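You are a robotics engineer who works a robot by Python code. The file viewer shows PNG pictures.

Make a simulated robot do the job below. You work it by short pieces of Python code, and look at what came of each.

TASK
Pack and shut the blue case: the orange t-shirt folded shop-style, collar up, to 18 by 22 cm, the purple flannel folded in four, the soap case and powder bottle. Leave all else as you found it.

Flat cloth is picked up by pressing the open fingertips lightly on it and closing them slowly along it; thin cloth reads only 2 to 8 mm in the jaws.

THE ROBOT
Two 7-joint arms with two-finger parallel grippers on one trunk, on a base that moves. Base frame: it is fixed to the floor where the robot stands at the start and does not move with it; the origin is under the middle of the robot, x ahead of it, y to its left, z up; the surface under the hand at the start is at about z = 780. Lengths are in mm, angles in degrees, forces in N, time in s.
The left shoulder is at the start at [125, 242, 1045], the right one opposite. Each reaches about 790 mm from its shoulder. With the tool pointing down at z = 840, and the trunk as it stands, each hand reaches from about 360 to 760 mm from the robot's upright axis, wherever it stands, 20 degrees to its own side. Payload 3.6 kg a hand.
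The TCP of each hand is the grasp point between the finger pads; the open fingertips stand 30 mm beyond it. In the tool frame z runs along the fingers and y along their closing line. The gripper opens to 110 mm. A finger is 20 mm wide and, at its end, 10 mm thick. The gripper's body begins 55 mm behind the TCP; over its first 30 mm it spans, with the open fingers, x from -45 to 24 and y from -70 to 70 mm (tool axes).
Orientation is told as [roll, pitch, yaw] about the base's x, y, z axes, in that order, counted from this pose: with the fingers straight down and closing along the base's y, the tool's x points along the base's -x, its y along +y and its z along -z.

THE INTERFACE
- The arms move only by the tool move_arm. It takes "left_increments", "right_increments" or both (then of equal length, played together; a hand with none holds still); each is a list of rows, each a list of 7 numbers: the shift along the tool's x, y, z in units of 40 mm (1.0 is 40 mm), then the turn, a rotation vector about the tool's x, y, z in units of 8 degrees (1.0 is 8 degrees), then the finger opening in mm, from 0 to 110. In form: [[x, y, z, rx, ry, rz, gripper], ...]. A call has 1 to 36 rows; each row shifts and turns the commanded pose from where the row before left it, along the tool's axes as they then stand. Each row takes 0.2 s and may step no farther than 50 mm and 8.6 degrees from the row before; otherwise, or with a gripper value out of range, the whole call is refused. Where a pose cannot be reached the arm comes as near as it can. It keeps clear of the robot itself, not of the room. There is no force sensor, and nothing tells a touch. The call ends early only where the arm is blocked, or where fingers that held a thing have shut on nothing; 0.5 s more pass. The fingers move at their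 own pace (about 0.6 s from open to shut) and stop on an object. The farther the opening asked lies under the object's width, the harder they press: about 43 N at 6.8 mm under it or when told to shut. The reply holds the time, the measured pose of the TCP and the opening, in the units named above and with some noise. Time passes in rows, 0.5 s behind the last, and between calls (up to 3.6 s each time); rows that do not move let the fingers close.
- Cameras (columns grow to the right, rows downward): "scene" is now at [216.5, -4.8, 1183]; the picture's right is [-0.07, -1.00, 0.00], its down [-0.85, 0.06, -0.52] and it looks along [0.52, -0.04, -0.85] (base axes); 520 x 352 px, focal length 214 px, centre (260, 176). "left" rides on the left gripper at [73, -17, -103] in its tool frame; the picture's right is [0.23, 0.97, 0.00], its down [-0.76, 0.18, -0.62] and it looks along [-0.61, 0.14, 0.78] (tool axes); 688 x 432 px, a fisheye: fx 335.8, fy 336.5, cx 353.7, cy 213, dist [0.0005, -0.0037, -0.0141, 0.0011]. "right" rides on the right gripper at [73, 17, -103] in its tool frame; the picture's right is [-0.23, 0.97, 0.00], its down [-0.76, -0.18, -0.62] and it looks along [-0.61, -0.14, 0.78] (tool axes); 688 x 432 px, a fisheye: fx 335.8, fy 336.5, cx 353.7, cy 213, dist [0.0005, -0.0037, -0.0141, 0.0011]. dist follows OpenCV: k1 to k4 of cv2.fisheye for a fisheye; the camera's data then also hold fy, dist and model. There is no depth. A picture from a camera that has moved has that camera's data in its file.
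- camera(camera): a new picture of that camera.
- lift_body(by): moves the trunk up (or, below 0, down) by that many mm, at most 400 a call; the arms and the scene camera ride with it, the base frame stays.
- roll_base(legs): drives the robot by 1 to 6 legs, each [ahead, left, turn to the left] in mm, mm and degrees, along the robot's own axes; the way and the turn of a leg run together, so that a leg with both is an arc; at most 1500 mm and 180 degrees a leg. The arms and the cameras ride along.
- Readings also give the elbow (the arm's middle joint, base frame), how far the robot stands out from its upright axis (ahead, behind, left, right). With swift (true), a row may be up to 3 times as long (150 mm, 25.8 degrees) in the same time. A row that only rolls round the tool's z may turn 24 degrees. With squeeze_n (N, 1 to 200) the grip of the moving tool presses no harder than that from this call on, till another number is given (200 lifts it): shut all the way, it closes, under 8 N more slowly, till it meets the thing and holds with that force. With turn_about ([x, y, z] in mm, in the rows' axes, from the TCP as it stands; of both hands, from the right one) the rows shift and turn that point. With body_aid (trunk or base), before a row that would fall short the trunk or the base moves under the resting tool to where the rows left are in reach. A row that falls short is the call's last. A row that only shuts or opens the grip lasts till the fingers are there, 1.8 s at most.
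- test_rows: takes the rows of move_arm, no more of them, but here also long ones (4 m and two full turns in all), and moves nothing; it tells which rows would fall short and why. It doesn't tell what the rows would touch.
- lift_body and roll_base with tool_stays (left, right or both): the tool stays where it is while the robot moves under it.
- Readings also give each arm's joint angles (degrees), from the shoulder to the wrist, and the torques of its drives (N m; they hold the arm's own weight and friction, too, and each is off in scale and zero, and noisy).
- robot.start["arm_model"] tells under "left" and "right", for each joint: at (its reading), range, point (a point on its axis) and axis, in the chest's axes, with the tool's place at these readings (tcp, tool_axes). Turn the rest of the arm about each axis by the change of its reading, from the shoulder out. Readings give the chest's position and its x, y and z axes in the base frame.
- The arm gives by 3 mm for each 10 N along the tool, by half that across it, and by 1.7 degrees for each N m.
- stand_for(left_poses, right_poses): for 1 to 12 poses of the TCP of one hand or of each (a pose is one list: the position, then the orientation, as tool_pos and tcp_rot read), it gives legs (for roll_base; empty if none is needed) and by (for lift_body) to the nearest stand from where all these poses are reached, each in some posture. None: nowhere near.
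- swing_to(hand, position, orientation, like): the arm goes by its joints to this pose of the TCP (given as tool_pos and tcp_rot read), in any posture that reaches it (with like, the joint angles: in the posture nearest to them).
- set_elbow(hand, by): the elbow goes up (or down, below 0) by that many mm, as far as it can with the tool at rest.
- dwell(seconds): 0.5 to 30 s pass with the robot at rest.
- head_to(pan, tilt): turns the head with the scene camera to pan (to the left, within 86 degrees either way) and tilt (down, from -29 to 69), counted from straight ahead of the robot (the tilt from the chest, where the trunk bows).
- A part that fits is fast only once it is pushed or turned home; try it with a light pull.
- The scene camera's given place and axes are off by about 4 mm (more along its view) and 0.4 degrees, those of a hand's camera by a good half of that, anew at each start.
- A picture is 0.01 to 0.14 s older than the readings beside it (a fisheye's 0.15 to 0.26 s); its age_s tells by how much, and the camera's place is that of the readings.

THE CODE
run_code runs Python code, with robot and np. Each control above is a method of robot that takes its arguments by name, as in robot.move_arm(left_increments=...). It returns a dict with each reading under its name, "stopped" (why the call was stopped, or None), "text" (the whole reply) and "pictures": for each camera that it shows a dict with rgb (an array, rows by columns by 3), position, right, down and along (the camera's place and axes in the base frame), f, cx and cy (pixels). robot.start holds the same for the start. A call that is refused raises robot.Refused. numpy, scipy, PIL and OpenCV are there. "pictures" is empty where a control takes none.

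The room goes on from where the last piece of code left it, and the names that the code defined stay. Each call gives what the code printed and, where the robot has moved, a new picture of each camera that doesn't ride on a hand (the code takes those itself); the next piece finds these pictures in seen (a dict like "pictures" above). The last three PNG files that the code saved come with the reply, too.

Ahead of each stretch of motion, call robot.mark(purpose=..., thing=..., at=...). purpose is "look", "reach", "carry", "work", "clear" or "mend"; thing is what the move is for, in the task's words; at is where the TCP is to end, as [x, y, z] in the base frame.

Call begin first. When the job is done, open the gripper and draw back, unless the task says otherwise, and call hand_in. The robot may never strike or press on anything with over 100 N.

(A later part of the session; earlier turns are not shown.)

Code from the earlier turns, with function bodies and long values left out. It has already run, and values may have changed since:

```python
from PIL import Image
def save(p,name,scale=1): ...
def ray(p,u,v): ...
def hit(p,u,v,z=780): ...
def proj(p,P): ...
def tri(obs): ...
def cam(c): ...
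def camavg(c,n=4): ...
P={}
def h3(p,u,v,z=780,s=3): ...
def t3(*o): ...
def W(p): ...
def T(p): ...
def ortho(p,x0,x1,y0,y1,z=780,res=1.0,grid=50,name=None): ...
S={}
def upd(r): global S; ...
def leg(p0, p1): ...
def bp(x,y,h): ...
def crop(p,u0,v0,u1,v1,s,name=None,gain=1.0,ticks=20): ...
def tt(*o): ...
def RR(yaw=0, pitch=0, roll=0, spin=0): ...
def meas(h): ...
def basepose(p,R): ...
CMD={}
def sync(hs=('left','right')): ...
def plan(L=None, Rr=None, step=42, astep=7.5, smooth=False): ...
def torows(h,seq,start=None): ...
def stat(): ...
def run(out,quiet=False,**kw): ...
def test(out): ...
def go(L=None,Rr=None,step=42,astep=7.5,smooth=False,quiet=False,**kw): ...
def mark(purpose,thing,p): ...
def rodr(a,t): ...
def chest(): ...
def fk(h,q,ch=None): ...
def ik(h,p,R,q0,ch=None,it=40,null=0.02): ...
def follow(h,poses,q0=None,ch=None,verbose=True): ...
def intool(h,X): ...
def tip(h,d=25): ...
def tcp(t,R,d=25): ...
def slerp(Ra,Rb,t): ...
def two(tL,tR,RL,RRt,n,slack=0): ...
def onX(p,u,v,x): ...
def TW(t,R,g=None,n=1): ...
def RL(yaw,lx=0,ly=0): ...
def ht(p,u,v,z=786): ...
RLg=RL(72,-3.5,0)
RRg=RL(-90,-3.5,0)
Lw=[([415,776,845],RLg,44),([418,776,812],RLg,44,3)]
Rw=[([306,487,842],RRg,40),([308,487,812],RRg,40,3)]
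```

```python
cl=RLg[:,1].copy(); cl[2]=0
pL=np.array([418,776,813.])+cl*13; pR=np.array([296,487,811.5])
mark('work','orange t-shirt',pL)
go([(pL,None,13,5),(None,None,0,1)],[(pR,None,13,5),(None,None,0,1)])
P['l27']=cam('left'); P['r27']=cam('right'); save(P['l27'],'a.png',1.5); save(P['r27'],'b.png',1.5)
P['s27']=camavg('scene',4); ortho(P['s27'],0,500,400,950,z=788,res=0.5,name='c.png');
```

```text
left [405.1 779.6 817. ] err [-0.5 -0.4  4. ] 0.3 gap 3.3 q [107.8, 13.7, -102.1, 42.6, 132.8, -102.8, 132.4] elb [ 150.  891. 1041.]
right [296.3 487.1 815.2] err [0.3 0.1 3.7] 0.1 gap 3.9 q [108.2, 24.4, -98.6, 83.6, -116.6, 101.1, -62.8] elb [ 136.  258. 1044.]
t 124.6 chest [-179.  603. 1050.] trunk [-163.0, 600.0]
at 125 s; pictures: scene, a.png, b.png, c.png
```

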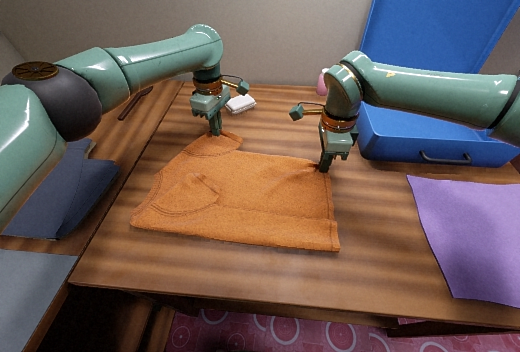

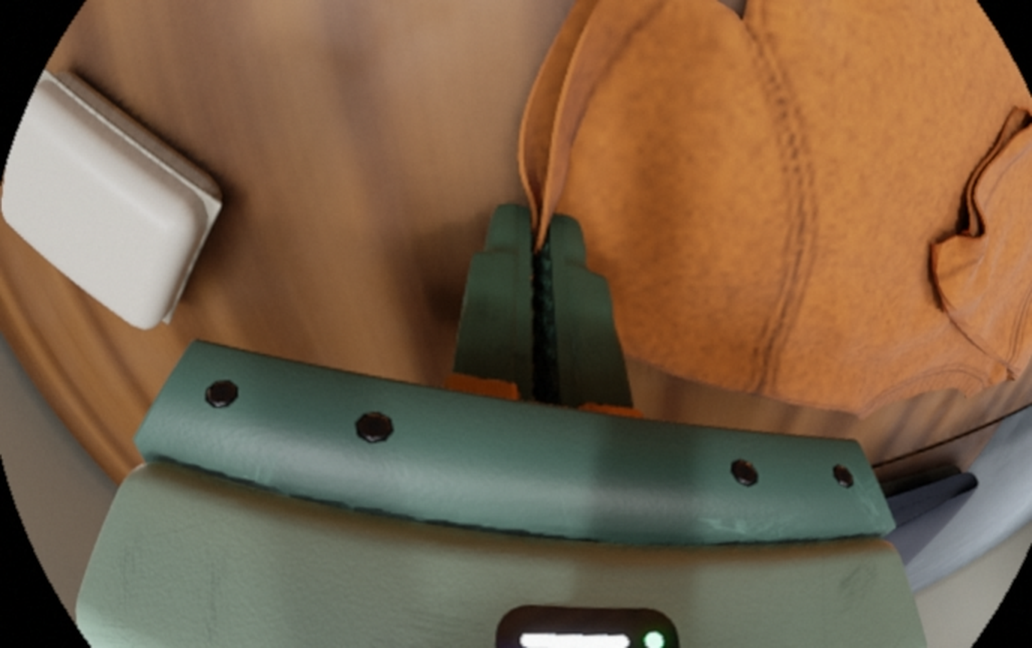

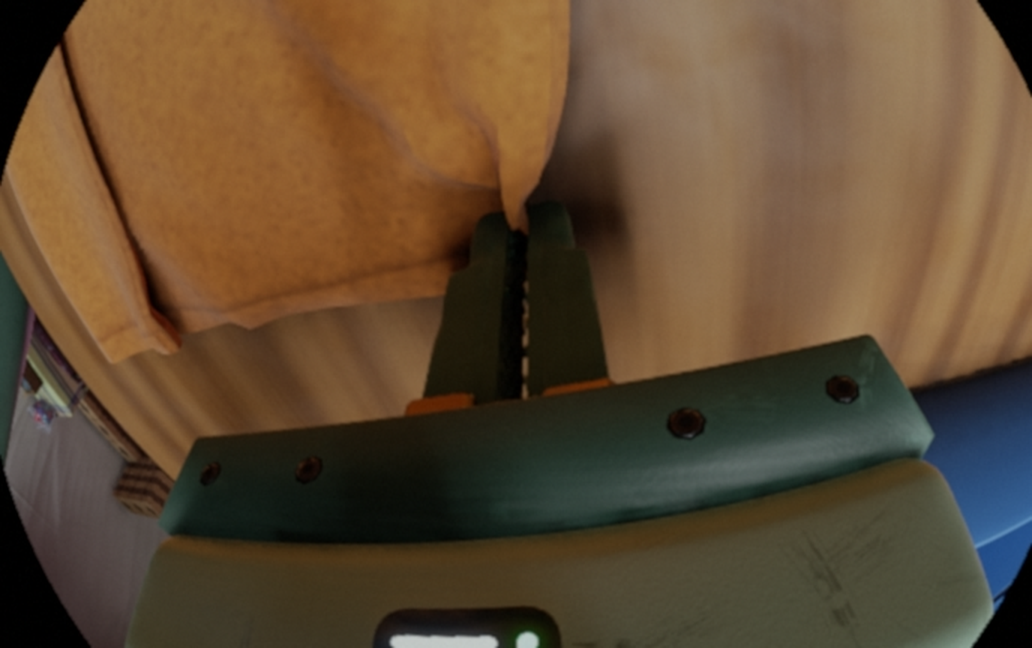

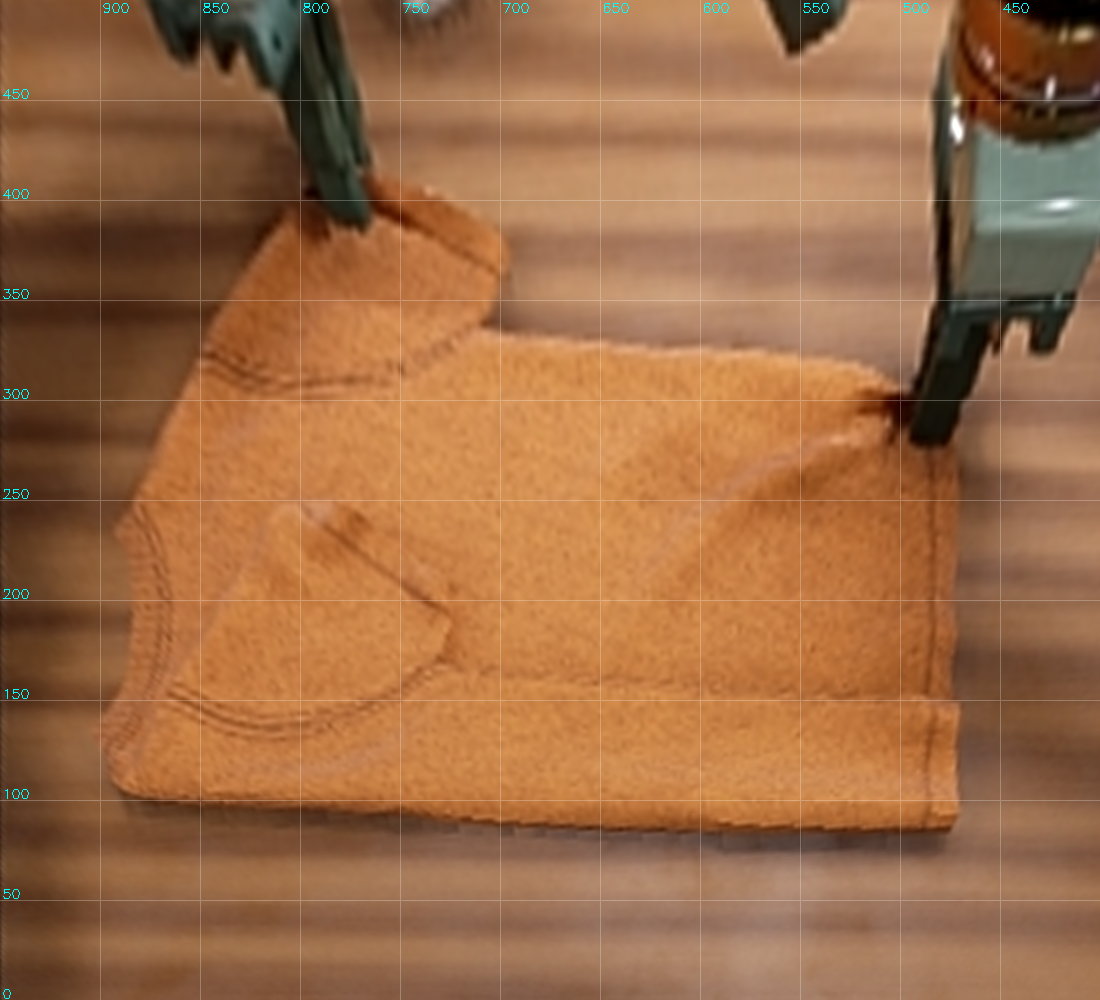

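```python
Lw=[TW([388,781,842],RL(72,-3,0)),TW([336,783,888],RL(72,0,0)),TW([270,785,902],RL(70,2,0)),TW([206,787,875],RL(66,4,0)),TW([163,789,814],RL(62,6,0))]
Rw=[TW([292,487,803],RL(-90,0,0)),TW([281,487,813],RL(-90,6,0)),TW([265,488,817],RL(-90,12,0)),TW([249,488,812],RL(-90,18,0)),TW([238,489,802],RL(-90,24,0))]
o=plan(Lw,Rw,step=24,astep=8,smooth=1); r=test(o)
if 'every row' in r['text']:
    mark('work','orange t-shirt',Lw[-1][0]); run(o)
    P['s28']=camavg('scene',6); P['l28']=camavg('left',3); P['r28']=camavg('right',3)
    ortho(P['s28'],0,400,400,950,z=790,res=0.5,name='a.png'); save(P['l28'],'b.png',1.5); save(P['r28'],'c.png',1.5)
```

```text
every row is in reach
left [159.9 788.4 838.7] err [-0.5 -0.6 -0.2] 0.3 gap 3.3 q [121.8, 48.4, -109.8, 130.5, 112.8, -91.0, 170.7] elb [  64. 1060. 1092.]
right [227.5 489.1 825.1] err [-0.3  0.1  0.3] 0.2 gap 3.6 q [110.1, 34.6, -102.1, 123.1, -147.5, 96.3, -26.4] elb [ 112.  207. 1051.]
t 128.4 chest [-178.  604. 1050.] trunk [-163.0, 600.0]
at 128 s; pictures: scene, a.png, b.png, c.png
```

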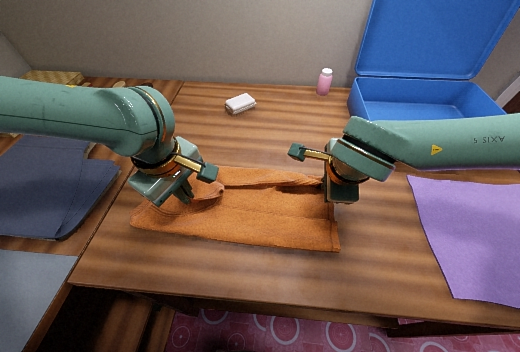

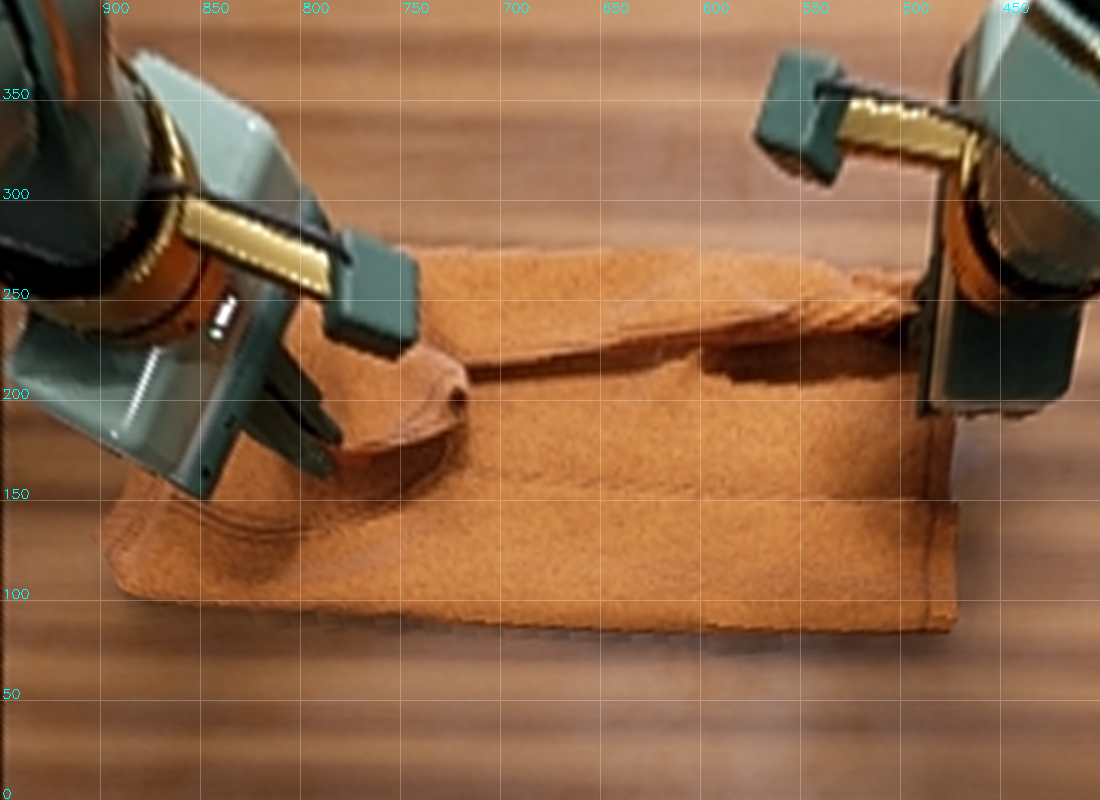

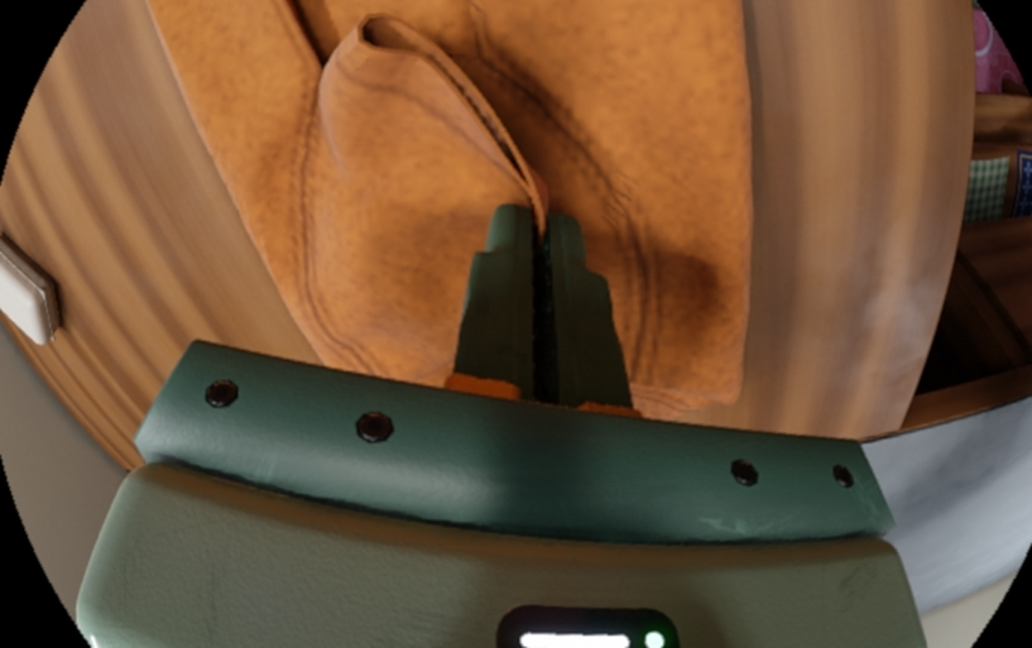

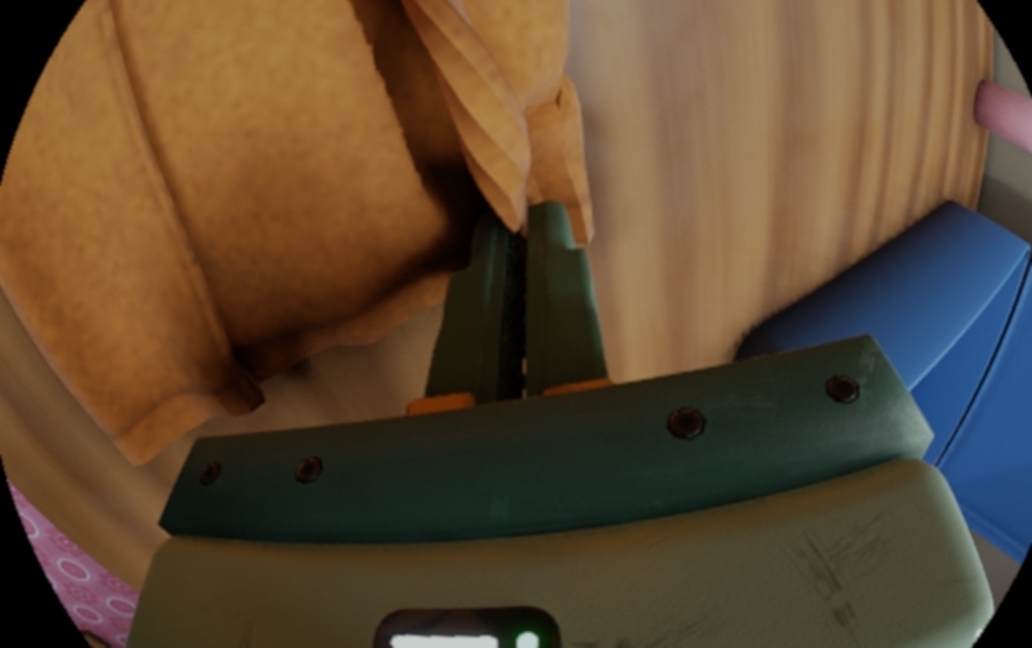

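```python
l28,r28=P['l28'],P['r28']
print('far edge',[ht(l28,u/1.5,v/1.5,790) for u,v in [(150,5),(215,170),(290,315),(325,365)]])
print('near edge',[ht(l28,u/1.5,v/1.5,790) for u,v in [(745,10),(751,170),(748,320),(740,395)]])
print('far edge r',[ht(r28,u/1.5,v/1.5,790) for u,v in [(570,5),(575,85),(592,235)]])
print('near edge r',[ht(r28,u/1.5,v/1.5,790) for u,v in [(10,280),(60,370),(125,455)]])
a=ortho(l28,40,340,640,920,z=790,res=0.5); b=ortho(r28,40,340,430,640,z=790,res=0.5)
Image.fromarray(np.hstack([a,b])).save('a.png')
```

```text
far edge [array([276.7, 664. , 790. ]), array([279.3, 738.7, 790. ]), array([283.3, 812.1, 790. ]), array([282. , 843.7, 790. ])]
near edge [array([ 87.4, 734.1, 790. ]), array([ 90.6, 785.9, 790. ]), array([ 92.4, 849.5, 790. ]), array([ 94.5, 894. , 790. ])]
far edge r [array([271.7, 553.3, 790. ]), array([267.6, 529.1, 790. ]), array([263., 478., 790.])]
near edge r [array([ 83.8, 554.8, 790. ]), array([ 80.3, 519.8, 790. ]), array([ 77.4, 479.3, 790. ])]
at 128 s; pictures: a.png
```

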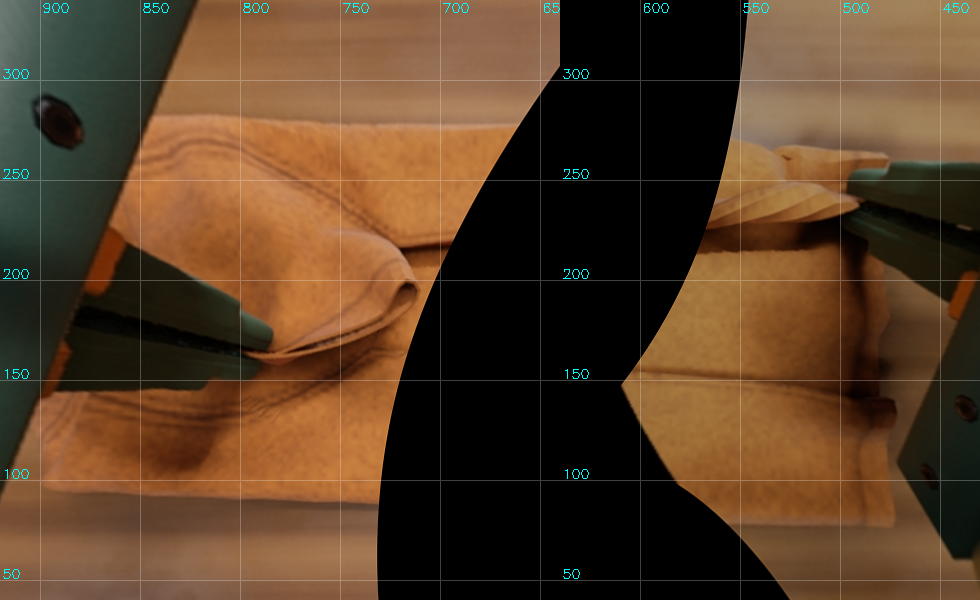

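```python
Lw=[TW([143,790,813],RL(58,4,0),0,2),(None,None,22,2),TW([118,795,816],RL(54,2,0),24),TW([120,820,880],RL(35,0,0),40)]
Rw=[TW([222,489,803],RL(-90,24,0),0,2),TW([219,489,806],RL(-90,22,0),20,2),TW([186,489,806],RL(-90,18,0),20),TW([170,470,880],RL(-90,5,0),40)]
o=plan(Lw,Rw,step=22,astep=8); r=test(o)
if 'every row' in r['text']:
    mark('work','orange t-shirt',Lw[0][0]); run(o)
    P['s29']=camavg('scene',6); P['l29']=camavg('left',3); P['r29']=camavg('right',3)
    ortho(P['s29'],0,400,400,950,z=790,res=0.5,name='a.png'); save(P['l29'],'b.png',1.5); save(P['r29'],'c.png',1.5)
```

```text
every row is in reach
left [119.7 819.3 904.8] err [-0.3 -0.7 -0.2] 0.3 gap 40.2 q [131.1, 56.9, -105.1, 134.9, 134.8, -102.2, 142.6] elb [  22. 1090. 1116.]
right [168.2 469.3 904.9] err [ 0.4 -0.7 -0. ] 0.3 gap 40.5 q [118.7, 39.4, -92.4, 124.3, -119.5, 107.6, -39.5] elb [  94.  185. 1094.]
t 131.4 chest [-178.  604. 1050.] trunk [-163.0, 600.0]
at 131 s; pictures: scene, a.png, b.png, c.png
```

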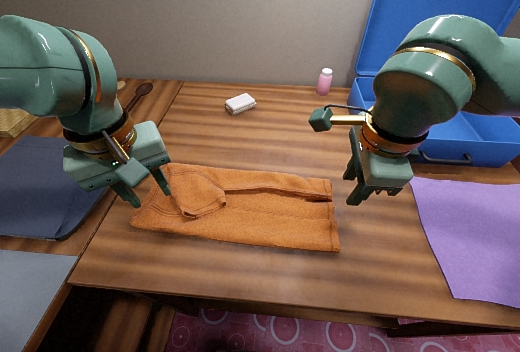

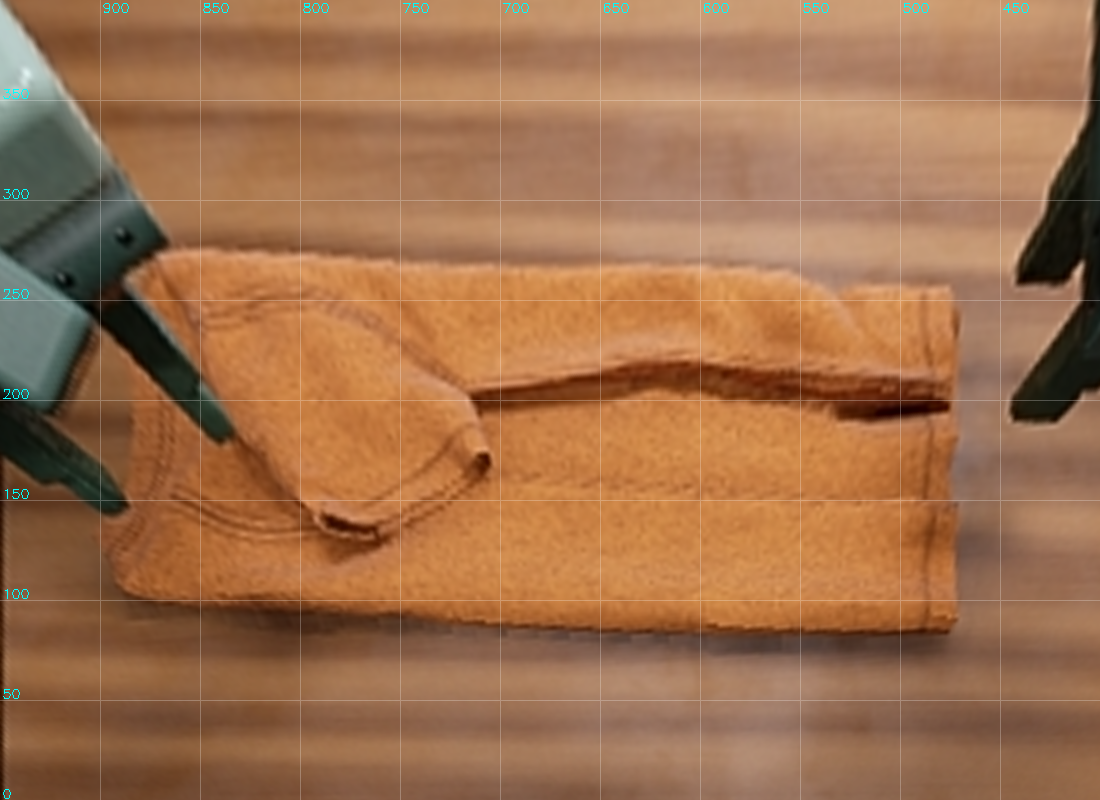

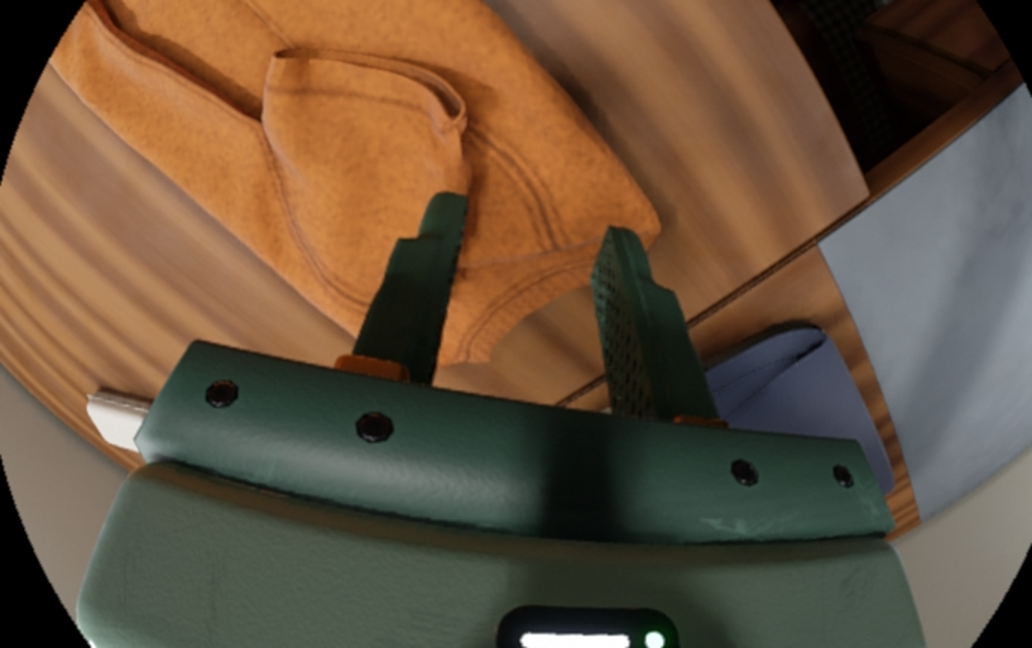

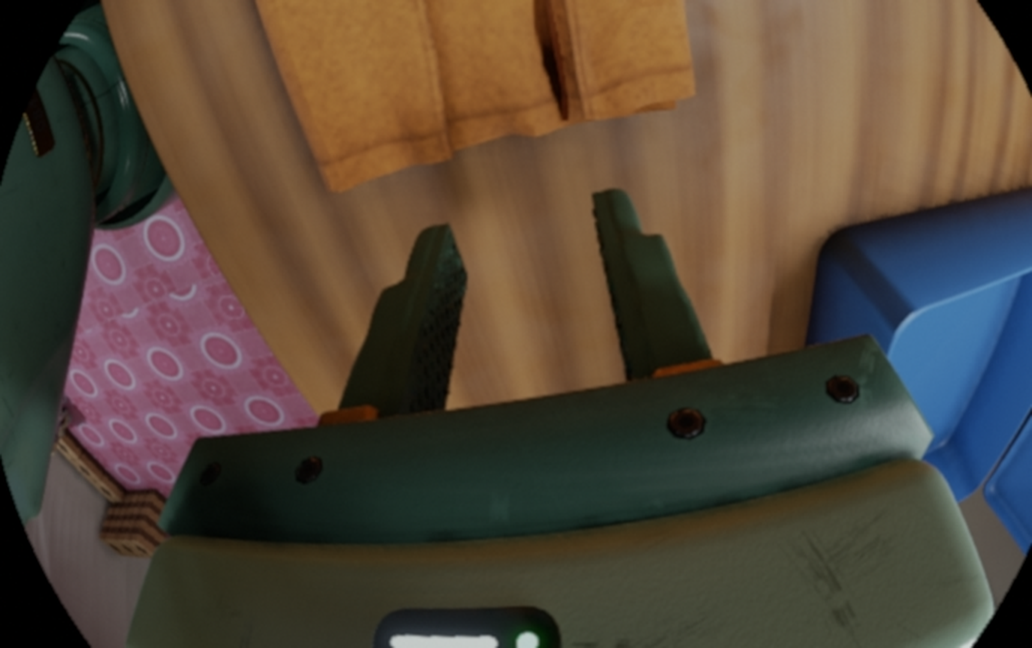

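```python
RLh=RL(-178,-11,6); RRh=RL(-178,11,6)
Lw=[([170,740,905],RL(-35,-3,0),42),([225,620,895],RL(-110,-8,2),44),([243,484,868],RLh,46)]
Rw=[([135,462,895],RL(-125,6,2),42),([108,470,880],RL(-160,10,4),44),([100,484,868],RRh,46)]
qL,_=follow('left',Lw+[([236,486,816],RLh),([243,660,950],RL(-178,-11,0)),([252,832,835],RL(-178,-11,0)),([255,690,820],RL(-178,-11,6))])
qR,_=follow('right',Rw+[([107,486,816],RRh),([114,660,950],RL(-178,11,0)),([123,832,835],RL(-178,11,0)),([110,690,820],RL(-178,11,6))])
o=plan(Lw,Rw,step=40,astep=12.5,smooth=1); print(len(o['left'])); r=test(o)
```

```text
left [170. 740. 905.] err 0.0 [ 116.   39.  -90.  118.  138. -112.   81.] elb [  99. 1018. 1083.]
left [225. 620. 895.] err 0.0 [ 110.   13.  -86.   88.  142. -122.    8.] elb [ 151.  884. 1059.]
left [243. 484. 868.] err 0.0 [ 108.  -21.  -88.   42.  141. -127.  -69.] elb [ 122.  708. 1047.]
left [236. 486. 816.] err 0.0 [ 102.  -19.  -90.   46.  134. -121.  -71.] elb [ 124.  715. 1016.]
left [243. 660. 950.] err 0.0 [ 116.   18.  -86.   84.  154. -127.  -64.] elb [ 143.  912. 1095.]
left [252. 832. 835.] err 0.0 [ 100.   44.  -84.   95.  136. -122.  -84.] elb [  86. 1039. 1017.]
left [255. 690. 820.] err 0.0 [ 103.   19.  -90.   84.  135. -121.  -71.] elb [ 144.  920. 1020.]
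right [135. 462. 895.] err 0.0 [ 115.   43.  -89.  133. -122.  108.    0.] elb [  84.  168. 1076.]
right [108. 470. 880.] err 0.0 [ 112.   44.  -90.  141. -128.  105.   45.] elb [  85.  168. 1066.]
right [100. 484. 868.] err 8.4 [ 111.   41.  -92.  142. -131.  102.   68.] elb [  92.  176. 1061.]
right [107. 486. 816.] err 1.6 [ 113.   39. -106.  141. -136.   90.   76.] elb [  98.  185. 1062.]
right [114. 660. 950.] err 0.0 [ 124.    2.  -86.  110. -120.  112.   69.] elb [ 139.  377. 1135.]
right [123. 832. 835.] err 98.8 [ 102.  -21.  -90.   70. -143.  113.   60.] elb [ 120.  500. 1019.]
right [110. 690. 820.] err 0.0 [ 106.   -1.  -96.  111. -136.  100.   80.] elb [ 152.  393. 1035.]
19
every row is in reach
at 131 s; pictures: scene
```

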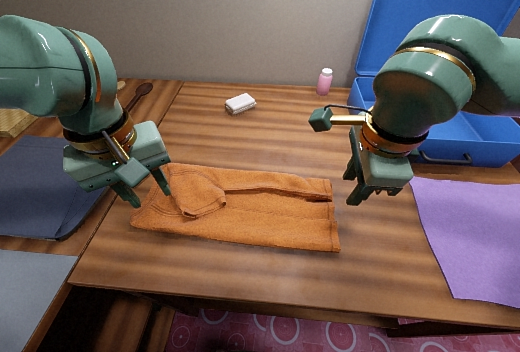

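```python
qR1,_=follow('right',Rw+[([107,486,816],RRh)],verbose=False); qL1,_=follow('left',Lw+[([236,486,816],RLh)],verbose=False)
for ly in(10,20,30):
    follow('right',[TW([120,660,925],RL(-178,10,ly*.7)),TW([128,832,812],RL(-178,10,ly))],qR1)
follow('left',[TW([238,660,925],RL(-178,-11,5)),TW([247,832,812],RL(-178,-11,0))],qL1);
```

```text
right [116. 657. 949.] err 0.0 [ 120.    7.  -84.  114. -121.  107.   72.] elb [ 144.  352. 1118.]
right [124. 828. 836.] err 16.0 [ 102.  -21.  -90.   79. -137.  100.   69.] elb [ 120.  500. 1018.]
right [116. 654. 949.] err 0.0 [ 117.   11.  -82.  118. -121.  101.   75.] elb [ 146.  327. 1103.]
right [124. 824. 835.] err 0.0 [ 105.  -16.  -94.   88. -131.   83.   81.] elb [ 132.  473. 1029.]
right [116. 651. 948.] err 0.0 [ 114.   16.  -80.  123. -122.   95.   78.] elb [ 145.  303. 1086.]
right [124. 820. 833.] err 0.0 [ 105.  -10.  -97.   95. -130.   68.   91.] elb [ 143.  442. 1029.]
left [243. 658. 949.] err 0.0 [ 120.   15.  -91.   82.  156. -129.  -63.] elb [ 143.  896. 1110.]
left [252. 832. 837.] err 0.0 [ 102.   44.  -86.   95.  136. -120.  -85.] elb [  86. 1039. 1022.]
at 131 s; pictures: none, as the robot has not moved
```

```python
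Rw[-1]=([106,484,868],RL(-178,9,6),46)
o=plan(Lw,Rw,step=40,astep=12.5,smooth=1)
mark('reach','orange t-shirt',[236,486,816]); run(o,swift=True)
P['s30']=camavg('scene',3); P['l30']=camavg('left',3); P['r30']=camavg('right',3)
save(P['s30'],'a.png',2); save(P['l30'],'b.png',1.5); save(P['r30'],'c.png',1.5)
```

```text
left [242.7 483.5 867.7] err [-0.3 -0.5 -0.3] 0.2 gap 44.1 q [100.1, -21.6, -71.7, 42.7, 131.6, -140.5, -60.2] elb [ 119.  703. 1019.]
right [106.5 483.3 867.5] err [ 0.5 -0.7 -0.5] 0.1 gap 44.4 q [99.0, 41.0, -79.2, 140.7, -137.7, 114.9, 57.9] elb [  92.  178. 1014.]
t 135.9 chest [-178.  603. 1050.] trunk [-163.0, 600.0]
at 136 s; pictures: scene, a.png, b.png, c.png
```

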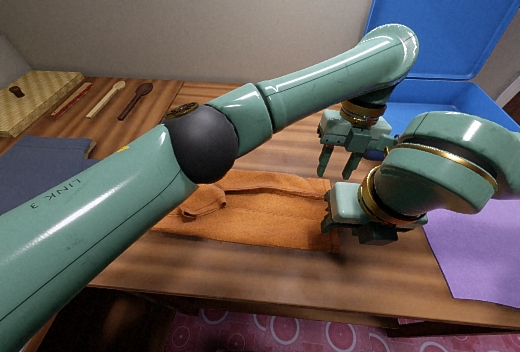

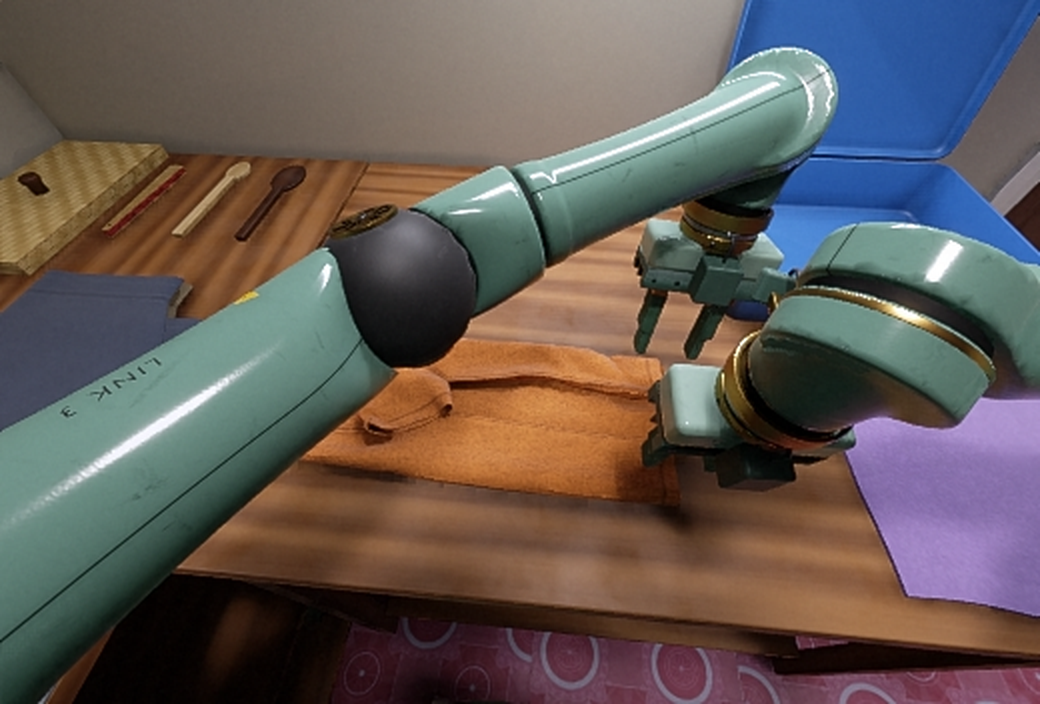

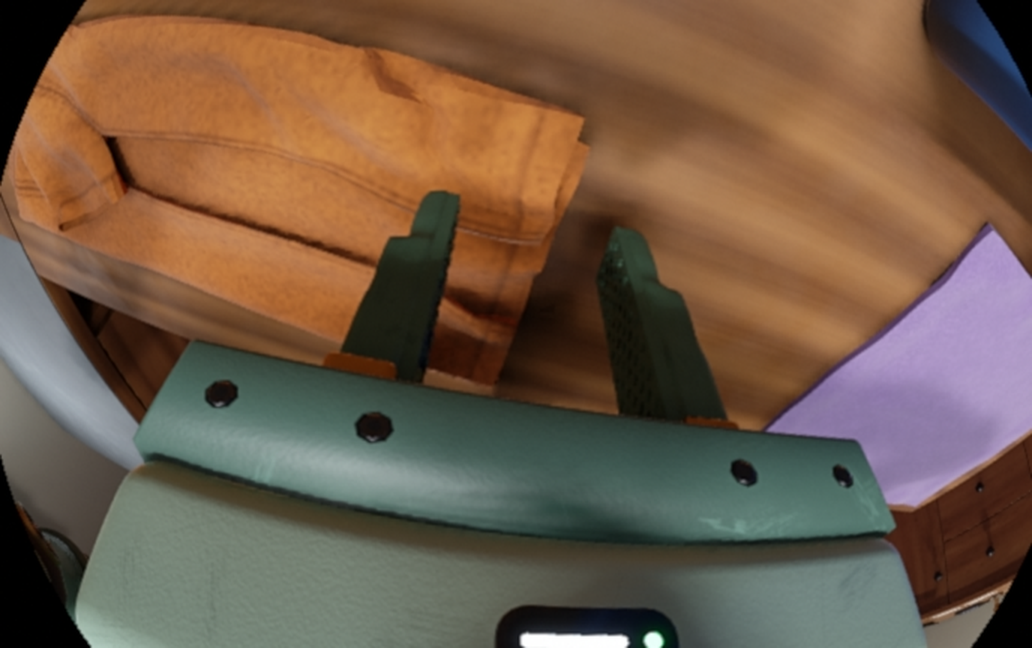

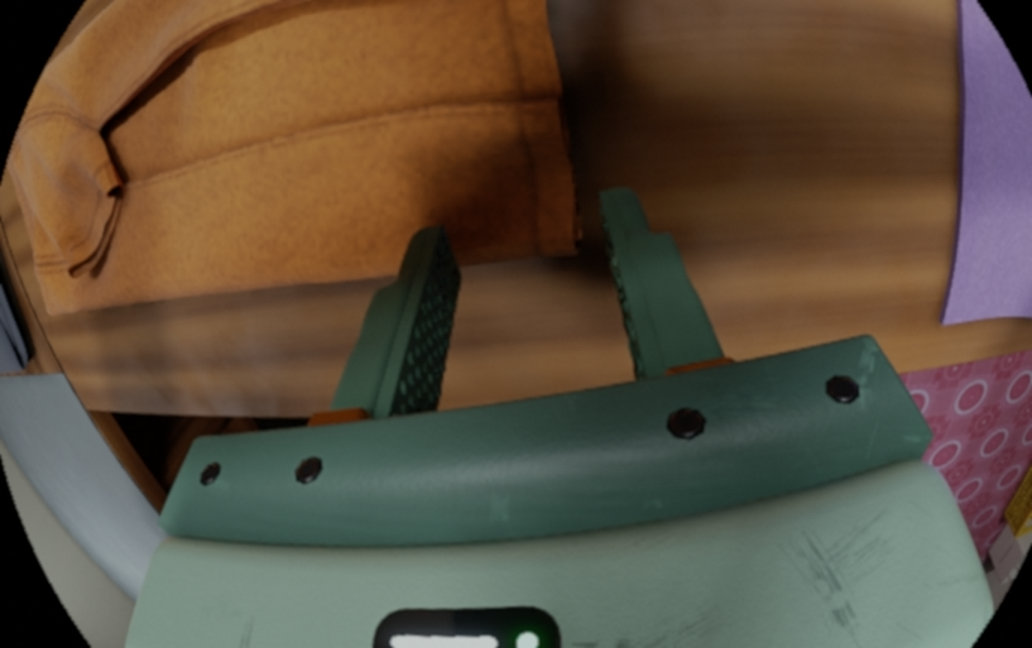

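```python
l30,r30=P['l30'],P['r30']
a=ht(l30,584/1.5,118/1.5,790); b=ht(l30,545/1.5,242/1.5,793); c=ht(r30,577/1.5,255/1.5,789); d=ht(r30,560/1.5,98/1.5,789)
print(a,b,c,d)
RRh=RL(-178,9,6)
tl=np.array([a[0]-22,a[1]+10,782.5]); tr=np.array([c[0]+26,c[1]+12,781.5])
Lw=[(tl-RLh[:,2]*30+[0,0,14],RLh,44),(tl-RLh[:,2]*30+[0,0,2.5],RLh,44,2)]
Rw=[(tr-RRh[:,2]*30+[0,0,14],RRh,44),(tr-RRh[:,2]*30+[0,0,2.5],RRh,44,2)]
print(Lw[-1][0],Rw[-1][0])
o=plan(Lw,Rw,step=25); r=test(o)
if 'every row' in r['text']:
    run(o); P['l31']=cam('left'); P['r31']=cam('right'); save(P['l31'],'a.png',1.5); save(P['r31'],'b.png',1.5)
```

```text
[258.3 479.4 790. ] [200.4 477.6 793. ] [ 83.6 479.5 789. ] [147.1 475.9 789. ]
[241.99404438 486.32114812 814.29331886] [104.93205087 488.40233951 813.47227087]
every row is in reach
left [241.9 485.9 818.2] err [-0.1 -0.4  3.9] 0.7 gap 43.8 q [93.5, -21.0, -71.9, 43.4, 121.3, -134.1, -66.0] elb [116. 707. 987.]
right [105.  488.1 816.2] err [ 0.  -0.3  2.7] 0.4 gap 44.4 q [92.8, 40.6, -85.7, 139.7, -146.5, 110.3, 59.9] elb [ 88. 181. 983.]
t 137.1 chest [-180.  604. 1050.] trunk [-163.0, 600.0]
at 137 s; pictures: scene, a.png, b.png
```

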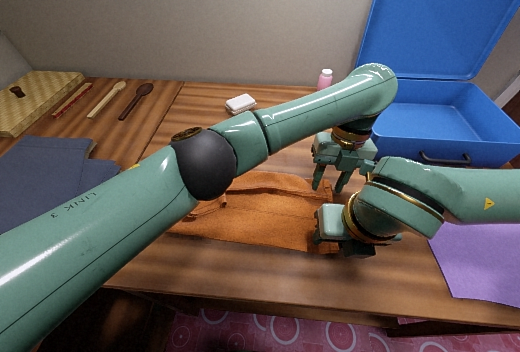

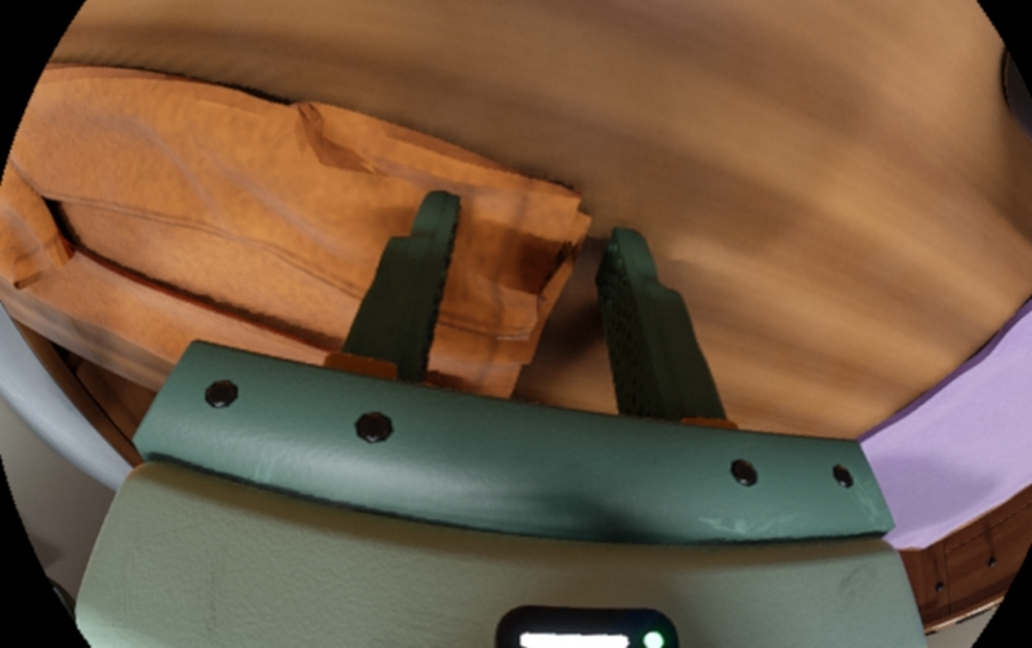

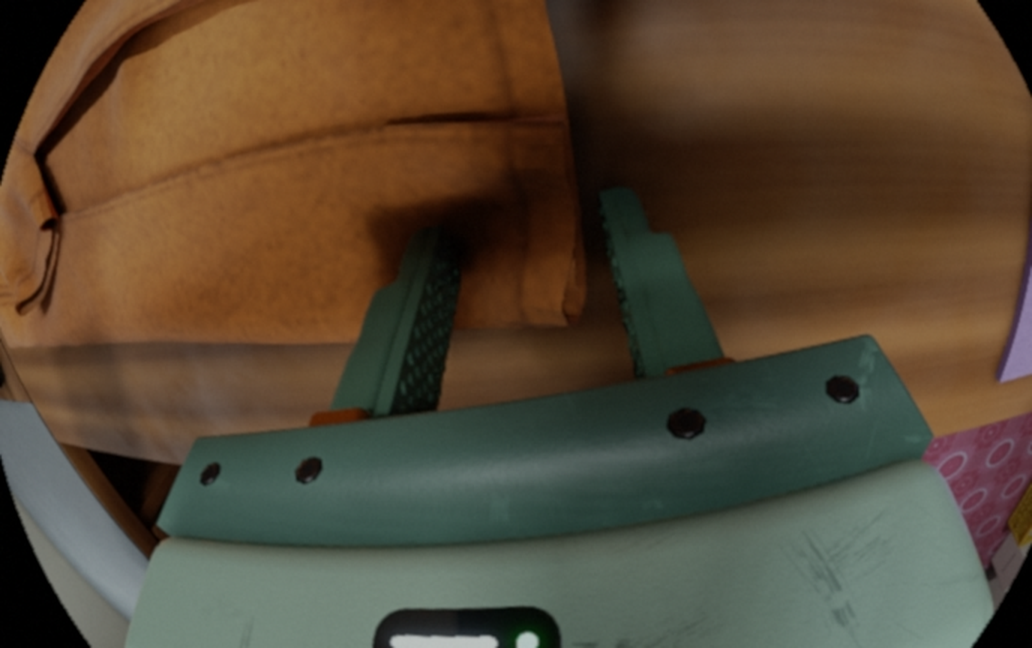

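```python
pL=CMD['left'][0]+[0,15,0]; pR=CMD['right'][0]+[0,15,-0.5]
mark('work','orange t-shirt',pL)
go([(pL,None,14,5),(None,None,0,1)],[(pR,None,14,5),(None,None,0,1)])
P['l32']=cam('left'); P['r32']=cam('right'); save(P['l32'],'a.png',1.5); save(P['r32'],'b.png',1.5)
```

```text
left [241.9 500.3 818.5] err [-0.1 -1.   4.2] 0.2 gap 3.9 q [93.2, -17.6, -72.8, 48.5, 124.1, -136.1, -62.9] elb [123. 723. 983.]
right [105.5 502.5 816.5] err [ 0.6 -0.9  3.5] 0.2 gap 5.1 q [92.8, 37.4, -85.6, 138.4, -146.8, 111.1, 61.3] elb [ 98. 195. 981.]
t 139.1 chest [-179.  603. 1050.] trunk [-163.0, 600.0]
at 139 s; pictures: scene, a.png, b.png
```

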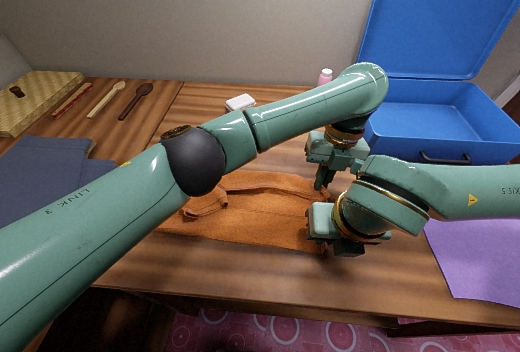

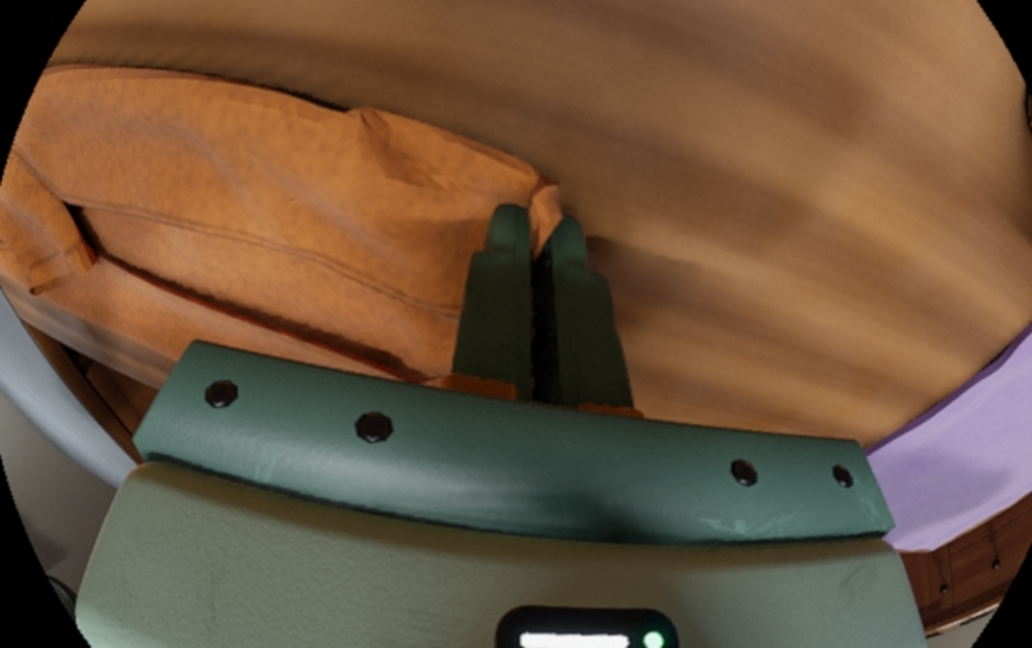

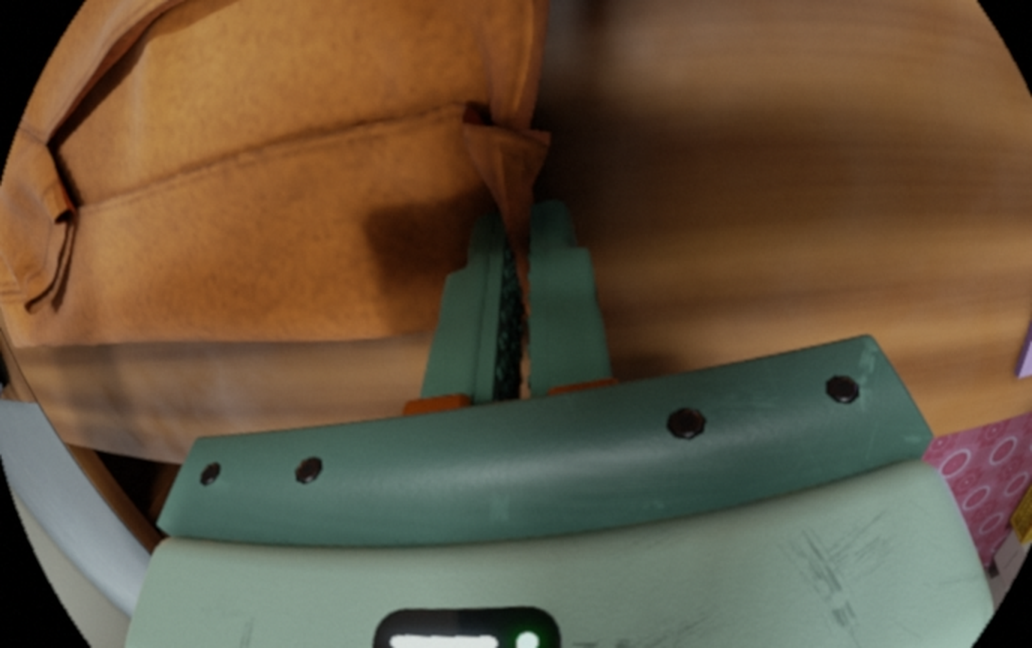

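```python
print(tip('left'),tip('right'))
Lw=[TW([237,520,838],RL(-178,-11,6)),TW([239,578,903],RL(-178,-11,5)),TW([243,660,928],RL(-178,-11,3))]
Rw=[TW([111,521,837],RL(-178,9,7)),TW([113,579,902],RL(-178,9,9)),TW([117,661,927],RL(-178,10,12))]
o=plan(Lw,Rw,step=24,smooth=1); r=test(o)
if 'every row' in r['text']:
    mark('work','orange t-shirt',[254,826,846]); run(o)
    P['s33']=camavg('scene',3); P['l33']=cam('left'); P['r33']=cam('right')
    save(P['s33'],'a.png',2.5); save(P['l33'],'b.png',1.5); save(P['r33'],'c.png',1.5)
```

```text
[237.2490074  503.88685802 789.88221981] [108.82200848 505.98372325 788.41204515]
every row is in reach
left [247.6 658.3 951.7] err [-0.1 -0.4 -0.8] 0.2 gap 3.6 q [113.3, 15.1, -81.3, 81.4, 156.2, -137.9, -55.7] elb [ 147.  898. 1081.]
right [113.5 655.3 950.9] err [ 0.8 -0.5 -0.2] 0.2 gap 4.8 q [108.2, 7.6, -73.2, 117.2, -135.0, 119.4, 65.7] elb [ 152.  347. 1058.]
t 141.9 chest [-178.  603. 1050.] trunk [-163.0, 600.0]
at 142 s; pictures: scene, a.png, b.png, c.png
```

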